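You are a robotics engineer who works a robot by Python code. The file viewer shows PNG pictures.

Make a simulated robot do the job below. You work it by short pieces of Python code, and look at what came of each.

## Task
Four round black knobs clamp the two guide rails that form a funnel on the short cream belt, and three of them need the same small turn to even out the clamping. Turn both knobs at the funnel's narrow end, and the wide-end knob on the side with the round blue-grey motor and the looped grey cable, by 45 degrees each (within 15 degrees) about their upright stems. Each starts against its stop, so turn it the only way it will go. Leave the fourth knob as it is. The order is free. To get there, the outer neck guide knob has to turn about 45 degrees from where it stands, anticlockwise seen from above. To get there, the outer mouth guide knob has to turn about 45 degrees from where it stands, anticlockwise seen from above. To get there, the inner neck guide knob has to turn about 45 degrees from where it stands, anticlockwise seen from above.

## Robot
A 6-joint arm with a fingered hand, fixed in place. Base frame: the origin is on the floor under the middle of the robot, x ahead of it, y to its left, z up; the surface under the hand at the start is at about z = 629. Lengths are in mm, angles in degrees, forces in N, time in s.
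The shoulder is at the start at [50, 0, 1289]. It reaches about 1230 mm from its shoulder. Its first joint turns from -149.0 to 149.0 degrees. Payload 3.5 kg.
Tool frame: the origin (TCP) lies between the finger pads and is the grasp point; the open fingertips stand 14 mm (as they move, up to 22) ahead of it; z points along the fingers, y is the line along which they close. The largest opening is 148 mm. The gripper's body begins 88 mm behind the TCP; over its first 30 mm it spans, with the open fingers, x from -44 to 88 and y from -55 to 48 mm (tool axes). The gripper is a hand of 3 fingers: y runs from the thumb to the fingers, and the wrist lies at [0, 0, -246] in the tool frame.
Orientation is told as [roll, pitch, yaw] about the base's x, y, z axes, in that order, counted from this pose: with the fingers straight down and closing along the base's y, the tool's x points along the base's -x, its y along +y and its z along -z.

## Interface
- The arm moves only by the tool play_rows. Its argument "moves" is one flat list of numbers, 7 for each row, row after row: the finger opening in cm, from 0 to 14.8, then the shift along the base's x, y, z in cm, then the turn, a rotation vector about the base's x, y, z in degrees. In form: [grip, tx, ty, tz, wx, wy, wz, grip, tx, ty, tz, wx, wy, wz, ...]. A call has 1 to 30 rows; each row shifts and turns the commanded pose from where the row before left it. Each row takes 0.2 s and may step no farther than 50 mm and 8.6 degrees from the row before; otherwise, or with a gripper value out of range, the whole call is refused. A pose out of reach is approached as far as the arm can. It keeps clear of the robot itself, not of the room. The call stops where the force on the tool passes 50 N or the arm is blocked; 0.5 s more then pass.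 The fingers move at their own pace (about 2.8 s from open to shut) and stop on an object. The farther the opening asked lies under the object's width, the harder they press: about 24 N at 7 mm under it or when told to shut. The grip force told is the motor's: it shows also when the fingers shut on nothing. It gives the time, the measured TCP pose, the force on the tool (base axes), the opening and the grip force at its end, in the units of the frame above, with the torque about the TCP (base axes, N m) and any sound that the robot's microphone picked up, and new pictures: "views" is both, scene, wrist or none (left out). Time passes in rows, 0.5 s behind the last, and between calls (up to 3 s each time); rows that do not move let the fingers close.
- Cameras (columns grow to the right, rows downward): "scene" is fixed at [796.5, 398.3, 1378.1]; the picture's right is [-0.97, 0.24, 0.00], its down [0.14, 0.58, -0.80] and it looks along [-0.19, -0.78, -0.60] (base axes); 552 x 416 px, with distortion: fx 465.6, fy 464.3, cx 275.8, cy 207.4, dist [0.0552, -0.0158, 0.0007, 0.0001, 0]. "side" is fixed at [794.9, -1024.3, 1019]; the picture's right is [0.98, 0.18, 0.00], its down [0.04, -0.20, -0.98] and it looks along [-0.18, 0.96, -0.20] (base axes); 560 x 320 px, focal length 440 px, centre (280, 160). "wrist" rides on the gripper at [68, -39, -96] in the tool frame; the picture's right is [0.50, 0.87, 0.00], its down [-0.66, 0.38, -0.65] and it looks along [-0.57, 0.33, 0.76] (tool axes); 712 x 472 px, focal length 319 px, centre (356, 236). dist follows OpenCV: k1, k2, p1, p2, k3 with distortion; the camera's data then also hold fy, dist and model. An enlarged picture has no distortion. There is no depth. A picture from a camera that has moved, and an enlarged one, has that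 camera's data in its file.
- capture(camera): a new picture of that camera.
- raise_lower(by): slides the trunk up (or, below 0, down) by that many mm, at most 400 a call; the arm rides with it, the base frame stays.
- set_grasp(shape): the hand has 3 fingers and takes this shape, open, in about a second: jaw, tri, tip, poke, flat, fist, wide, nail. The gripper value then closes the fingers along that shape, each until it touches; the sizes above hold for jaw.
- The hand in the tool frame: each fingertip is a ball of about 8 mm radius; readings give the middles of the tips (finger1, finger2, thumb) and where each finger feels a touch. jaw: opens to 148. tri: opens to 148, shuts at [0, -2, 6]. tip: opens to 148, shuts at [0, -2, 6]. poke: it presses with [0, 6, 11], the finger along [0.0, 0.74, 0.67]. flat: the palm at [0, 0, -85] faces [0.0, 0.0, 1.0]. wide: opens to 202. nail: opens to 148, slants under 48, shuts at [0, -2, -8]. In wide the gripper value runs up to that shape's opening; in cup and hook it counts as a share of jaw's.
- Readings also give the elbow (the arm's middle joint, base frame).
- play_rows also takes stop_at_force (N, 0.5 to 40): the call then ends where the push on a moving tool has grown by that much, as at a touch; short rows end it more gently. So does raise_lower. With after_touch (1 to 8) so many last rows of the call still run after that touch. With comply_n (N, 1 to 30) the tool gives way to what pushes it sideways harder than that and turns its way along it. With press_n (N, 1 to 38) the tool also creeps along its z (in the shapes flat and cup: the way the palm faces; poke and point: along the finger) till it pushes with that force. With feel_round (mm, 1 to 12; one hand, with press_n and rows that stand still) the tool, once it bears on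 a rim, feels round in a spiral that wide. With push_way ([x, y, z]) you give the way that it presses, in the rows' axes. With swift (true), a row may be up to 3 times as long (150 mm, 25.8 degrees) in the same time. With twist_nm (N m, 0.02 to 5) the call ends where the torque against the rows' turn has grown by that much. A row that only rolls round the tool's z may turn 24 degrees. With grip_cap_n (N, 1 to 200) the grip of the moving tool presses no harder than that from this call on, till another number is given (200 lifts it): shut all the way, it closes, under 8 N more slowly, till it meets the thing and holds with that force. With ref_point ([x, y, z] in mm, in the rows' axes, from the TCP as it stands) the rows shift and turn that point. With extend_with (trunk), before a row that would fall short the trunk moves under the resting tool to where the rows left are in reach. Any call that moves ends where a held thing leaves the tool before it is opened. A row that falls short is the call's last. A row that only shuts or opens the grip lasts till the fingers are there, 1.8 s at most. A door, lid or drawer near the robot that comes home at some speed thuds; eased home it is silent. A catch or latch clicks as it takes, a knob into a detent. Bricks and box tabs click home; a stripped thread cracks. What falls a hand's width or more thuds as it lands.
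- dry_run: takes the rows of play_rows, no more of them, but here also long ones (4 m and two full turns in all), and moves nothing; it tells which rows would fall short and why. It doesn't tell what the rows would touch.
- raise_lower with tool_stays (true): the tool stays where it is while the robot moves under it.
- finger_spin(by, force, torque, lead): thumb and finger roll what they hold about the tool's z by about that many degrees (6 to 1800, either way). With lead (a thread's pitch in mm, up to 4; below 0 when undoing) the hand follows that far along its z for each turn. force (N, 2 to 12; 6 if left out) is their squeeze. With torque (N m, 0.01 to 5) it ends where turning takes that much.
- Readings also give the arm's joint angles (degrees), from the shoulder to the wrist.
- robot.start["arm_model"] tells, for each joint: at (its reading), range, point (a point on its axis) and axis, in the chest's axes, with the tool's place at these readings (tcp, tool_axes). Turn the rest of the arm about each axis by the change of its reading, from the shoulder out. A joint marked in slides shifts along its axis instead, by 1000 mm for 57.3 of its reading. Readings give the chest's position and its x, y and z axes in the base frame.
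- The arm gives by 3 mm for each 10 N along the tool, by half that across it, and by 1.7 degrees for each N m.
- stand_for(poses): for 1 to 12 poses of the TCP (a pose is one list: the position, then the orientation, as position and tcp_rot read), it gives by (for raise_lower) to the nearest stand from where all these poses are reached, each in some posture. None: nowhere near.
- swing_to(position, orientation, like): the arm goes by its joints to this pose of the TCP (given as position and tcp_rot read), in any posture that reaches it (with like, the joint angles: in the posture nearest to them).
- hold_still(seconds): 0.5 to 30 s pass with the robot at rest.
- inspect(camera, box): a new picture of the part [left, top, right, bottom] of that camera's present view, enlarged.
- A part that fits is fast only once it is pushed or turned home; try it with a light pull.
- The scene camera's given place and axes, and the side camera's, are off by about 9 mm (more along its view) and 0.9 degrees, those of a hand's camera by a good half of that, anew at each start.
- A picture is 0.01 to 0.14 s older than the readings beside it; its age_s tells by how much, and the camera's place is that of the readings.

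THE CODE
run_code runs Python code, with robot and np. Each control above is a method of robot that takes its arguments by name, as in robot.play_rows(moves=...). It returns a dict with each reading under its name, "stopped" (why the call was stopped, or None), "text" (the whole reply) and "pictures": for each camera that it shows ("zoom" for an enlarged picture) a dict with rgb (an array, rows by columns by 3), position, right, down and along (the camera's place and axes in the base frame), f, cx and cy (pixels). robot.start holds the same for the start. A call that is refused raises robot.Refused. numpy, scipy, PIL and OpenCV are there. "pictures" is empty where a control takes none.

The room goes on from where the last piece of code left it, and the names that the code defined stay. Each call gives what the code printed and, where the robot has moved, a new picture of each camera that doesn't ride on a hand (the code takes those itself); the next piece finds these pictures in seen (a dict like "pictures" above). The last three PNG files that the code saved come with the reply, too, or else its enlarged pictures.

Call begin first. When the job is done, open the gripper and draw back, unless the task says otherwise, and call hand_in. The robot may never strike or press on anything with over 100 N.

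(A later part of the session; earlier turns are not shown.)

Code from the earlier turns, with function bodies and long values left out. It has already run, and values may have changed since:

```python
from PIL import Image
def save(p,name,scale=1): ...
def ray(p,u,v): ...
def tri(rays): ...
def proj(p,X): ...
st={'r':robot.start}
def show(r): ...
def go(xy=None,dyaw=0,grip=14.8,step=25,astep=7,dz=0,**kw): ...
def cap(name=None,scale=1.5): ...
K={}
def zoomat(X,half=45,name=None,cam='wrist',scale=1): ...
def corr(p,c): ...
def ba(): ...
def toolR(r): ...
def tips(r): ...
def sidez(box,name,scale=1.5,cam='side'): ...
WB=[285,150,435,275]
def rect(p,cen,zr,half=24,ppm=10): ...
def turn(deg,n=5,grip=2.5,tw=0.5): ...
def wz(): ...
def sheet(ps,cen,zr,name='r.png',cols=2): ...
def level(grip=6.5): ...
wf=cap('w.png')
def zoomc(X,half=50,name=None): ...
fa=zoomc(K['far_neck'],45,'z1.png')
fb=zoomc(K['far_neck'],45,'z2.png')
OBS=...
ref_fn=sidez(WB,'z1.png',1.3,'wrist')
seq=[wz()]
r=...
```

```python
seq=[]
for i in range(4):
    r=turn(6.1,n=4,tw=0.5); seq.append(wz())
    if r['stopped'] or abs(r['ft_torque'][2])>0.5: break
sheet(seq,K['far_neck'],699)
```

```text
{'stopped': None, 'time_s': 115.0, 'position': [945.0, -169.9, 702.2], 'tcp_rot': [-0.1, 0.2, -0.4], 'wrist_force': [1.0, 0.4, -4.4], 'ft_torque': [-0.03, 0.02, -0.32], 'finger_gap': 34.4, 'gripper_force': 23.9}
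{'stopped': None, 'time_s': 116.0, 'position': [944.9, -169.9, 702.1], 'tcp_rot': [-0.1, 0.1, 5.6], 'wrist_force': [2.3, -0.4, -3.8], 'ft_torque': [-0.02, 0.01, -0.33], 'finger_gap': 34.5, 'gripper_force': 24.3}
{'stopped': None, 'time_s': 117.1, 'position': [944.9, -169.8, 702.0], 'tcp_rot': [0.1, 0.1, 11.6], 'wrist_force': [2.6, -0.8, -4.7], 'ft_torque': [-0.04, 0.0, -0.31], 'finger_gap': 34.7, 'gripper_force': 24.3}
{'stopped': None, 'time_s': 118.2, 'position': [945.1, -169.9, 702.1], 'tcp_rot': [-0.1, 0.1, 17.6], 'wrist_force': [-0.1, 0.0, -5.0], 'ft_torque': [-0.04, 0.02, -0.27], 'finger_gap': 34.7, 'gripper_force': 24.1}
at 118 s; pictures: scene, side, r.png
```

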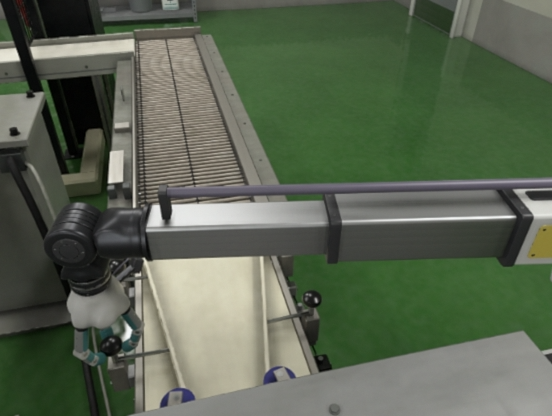

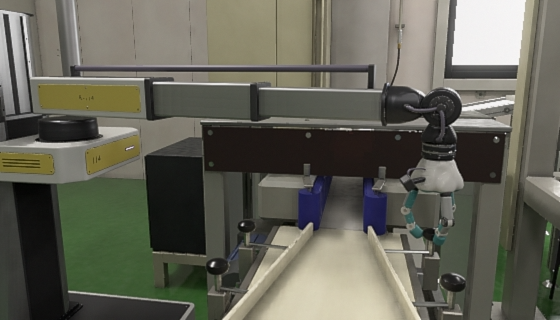

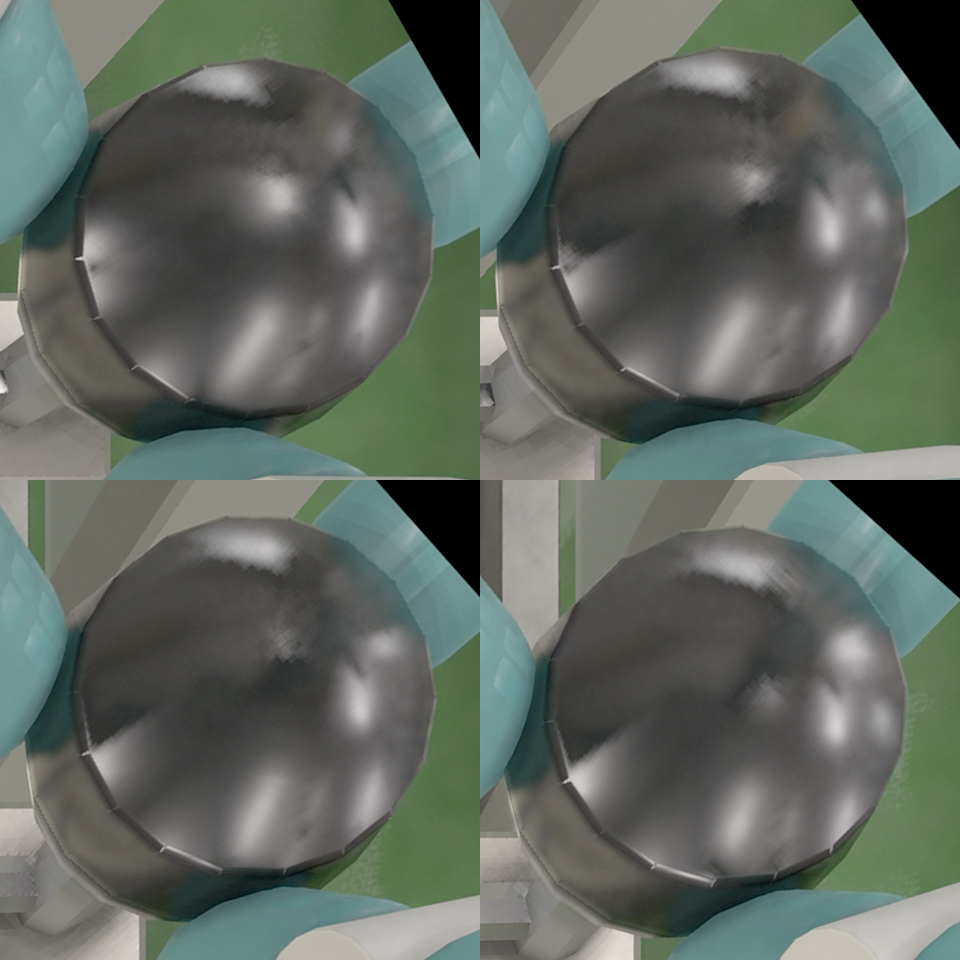

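```python
show(robot.play_rows(moves=[6.5,0,0,0,0,0,0]*4)); b=wz()
show(robot.raise_lower(by=30)); c=zoomc(K['far_neck'],60)
show(robot.raise_lower(by=110)); d=zoomc(K['far_neck'],42)
sheet([ref_fn,b,c,d],K['far_neck'],699)
```

```text
{'stopped': None, 'time_s': 120.7, 'position': [944.3, -169.3, 701.9], 'tcp_rot': [-0.1, 0.1, 17.6], 'wrist_force': [0.1, 0.1, -0.1], 'ft_torque': [-0.01, 0.0, 0.02], 'finger_gap': 63.9, 'gripper_force': 0.0}
{'stopped': None, 'time_s': 121.6, 'position': [944.0, -170.5, 733.0], 'tcp_rot': [-0.1, 0.1, 17.6], 'wrist_force': [-0.2, -0.1, 0.3], 'ft_torque': [0.0, 0.0, 0.02], 'finger_gap': 63.9, 'gripper_force': 0.0}
{'stopped': None, 'time_s': 123.4, 'position': [943.6, -170.3, 842.9], 'tcp_rot': [-0.1, 0.1, 17.6], 'wrist_force': [-0.2, -0.6, 0.6], 'ft_torque': [-0.04, 0.0, 0.0], 'finger_gap': 63.9, 'gripper_force': 0.1}
at 123 s; pictures: scene, side, r.png
```

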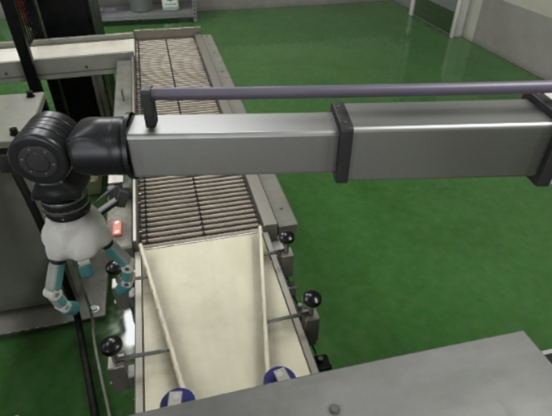

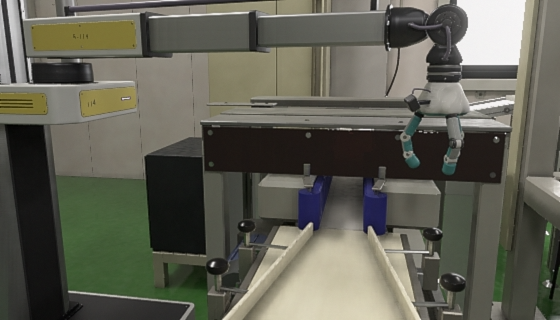

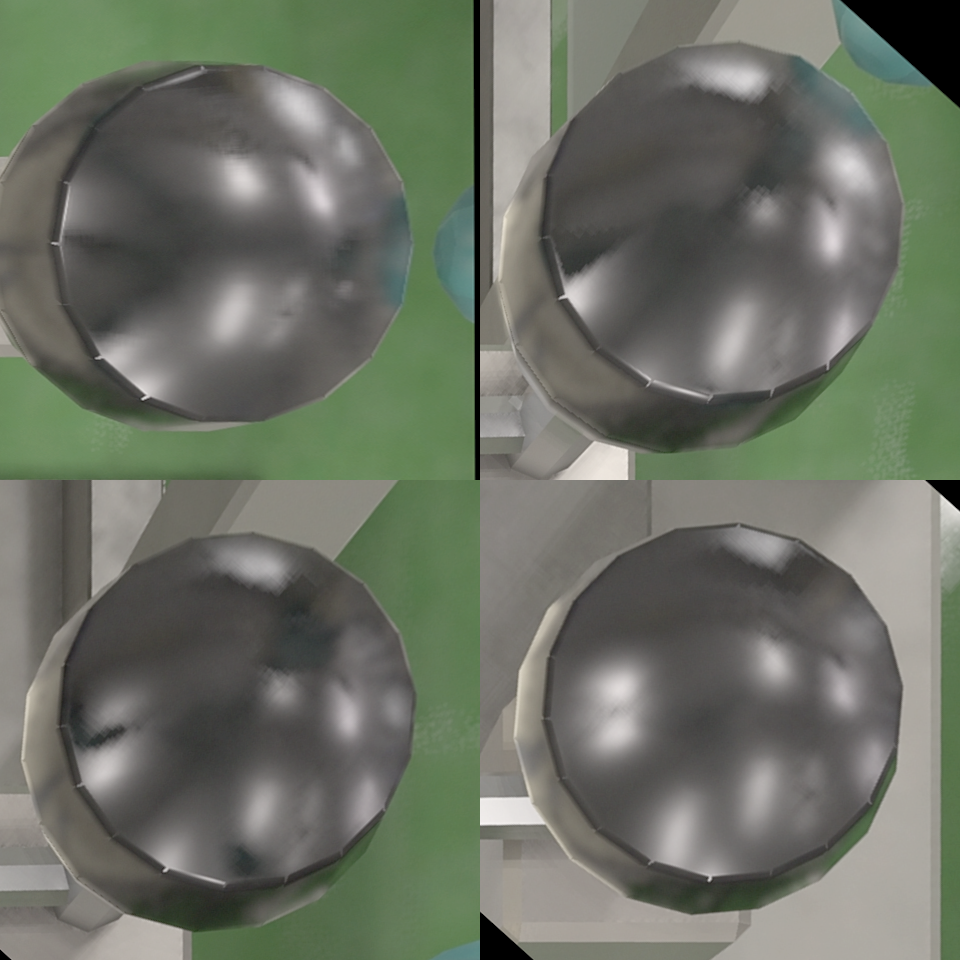

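```python
go(xy=[930,-340],dyaw=-47.6,grip=6.5); e1=zoomc(K['far_mouth'],42)
go(xy=K['near_mouth'][:2],grip=6.5); e2=zoomc(K['near_mouth'],42)
go(xy=K['near_neck'][:2],grip=6.5); e3=zoomc(K['near_neck'],42)
Image.fromarray(np.vstack([np.hstack([rect(e1,K['far_mouth'],699),rect(d,K['far_neck'],699)]),np.hstack([rect(e2,K['near_mouth'],699),rect(e3,K['near_neck'],699)])])).save('r.png')
show(robot.raise_lower(by=200))
go(xy=[620,-267],dyaw=30,grip=14.8)
show(robot.hold_still(seconds=1.5))
```

```text
{'stopped': None, 'time_s': 125.2, 'position': [932.5, -340.0, 843.0], 'tcp_rot': [-0.1, 0.1, -30.2], 'wrist_force': [-0.4, -1.2, 0.4], 'ft_torque': [-0.01, -0.01, 0.02], 'finger_gap': 63.9, 'gripper_force': 0.0}
{'stopped': None, 'time_s': 128.8, 'position': [573.7, -379.9, 842.9], 'tcp_rot': [-0.1, 0.0, -30.1], 'wrist_force': [0.5, 0.4, -0.1], 'ft_torque': [0.01, -0.02, 0.06], 'finger_gap': 63.9, 'gripper_force': 0.1}
{'stopped': None, 'time_s': 130.9, 'position': [573.5, -187.7, 842.0], 'tcp_rot': [-0.2, 0.0, -30.1], 'wrist_force': [-0.3, -0.1, -0.2], 'ft_torque': [0.03, 0.01, 0.0], 'finger_gap': 63.9, 'gripper_force': 0.0}
{'stopped': None, 'time_s': 133.5, 'position': [574.7, -187.7, 1043.3], 'tcp_rot': [-0.1, 0.1, -30.1], 'wrist_force': [-0.7, -0.3, 1.3], 'ft_torque': [0.02, 0.05, 0.0], 'finger_gap': 63.9, 'gripper_force': 0.0}
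{'stopped': None, 'time_s': 135.0, 'position': [619.2, -265.9, 1041.1], 'tcp_rot': [-0.2, -0.3, 0.2], 'wrist_force': [0.5, -1.2, -0.3], 'ft_torque': [-0.04, 0.01, -0.01], 'finger_gap': 144.9, 'gripper_force': 0.1}
{'stopped': None, 'time_s': 136.5, 'position': [618.9, -266.1, 1041.1], 'tcp_rot': [-0.5, -0.2, 0.1], 'wrist_force': [-0.2, 0.4, 0.2], 'ft_torque': [0.01, 0.0, -0.01], 'finger_gap': 147.8, 'gripper_force': 0.1}
at 137 s; pictures: scene, side, r.png
```

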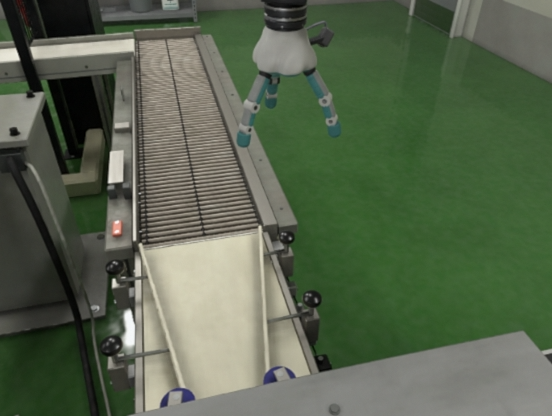

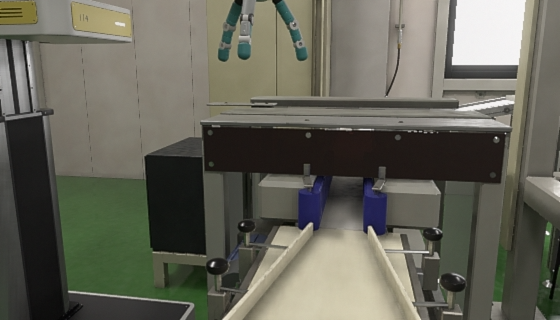

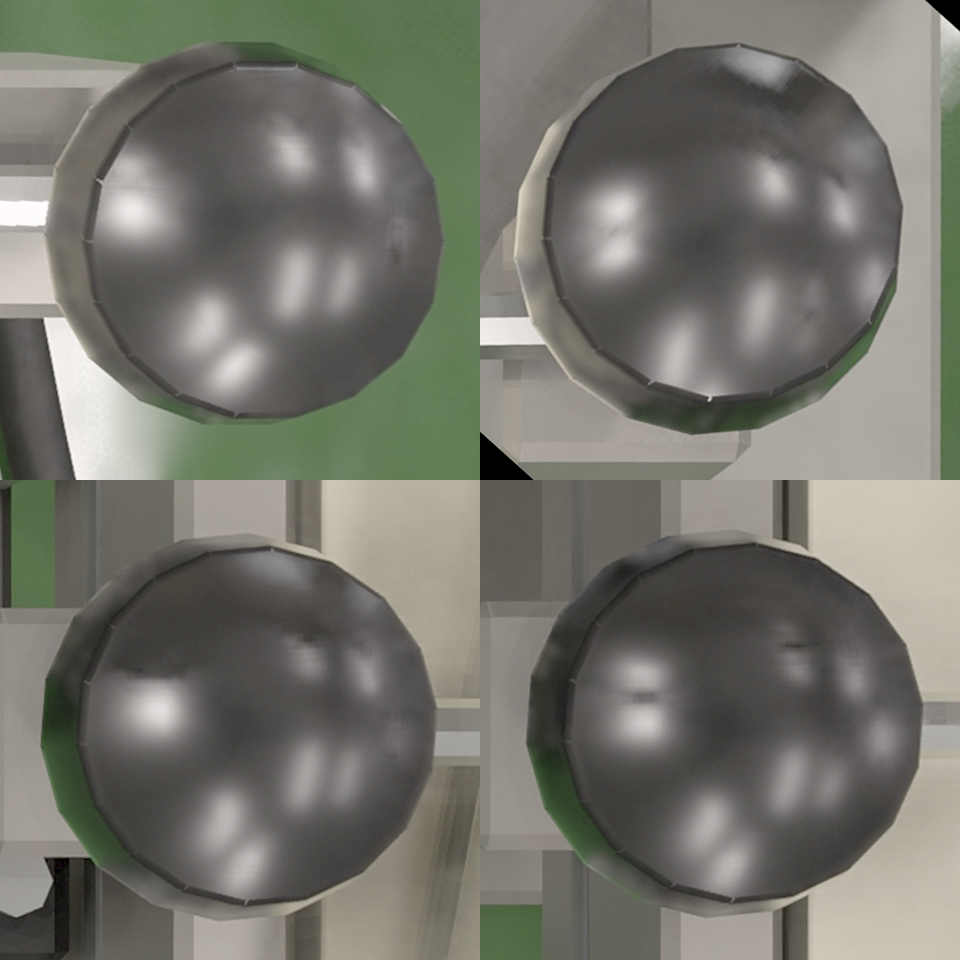

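Request:
hand_in()

```text
Handed in.
```

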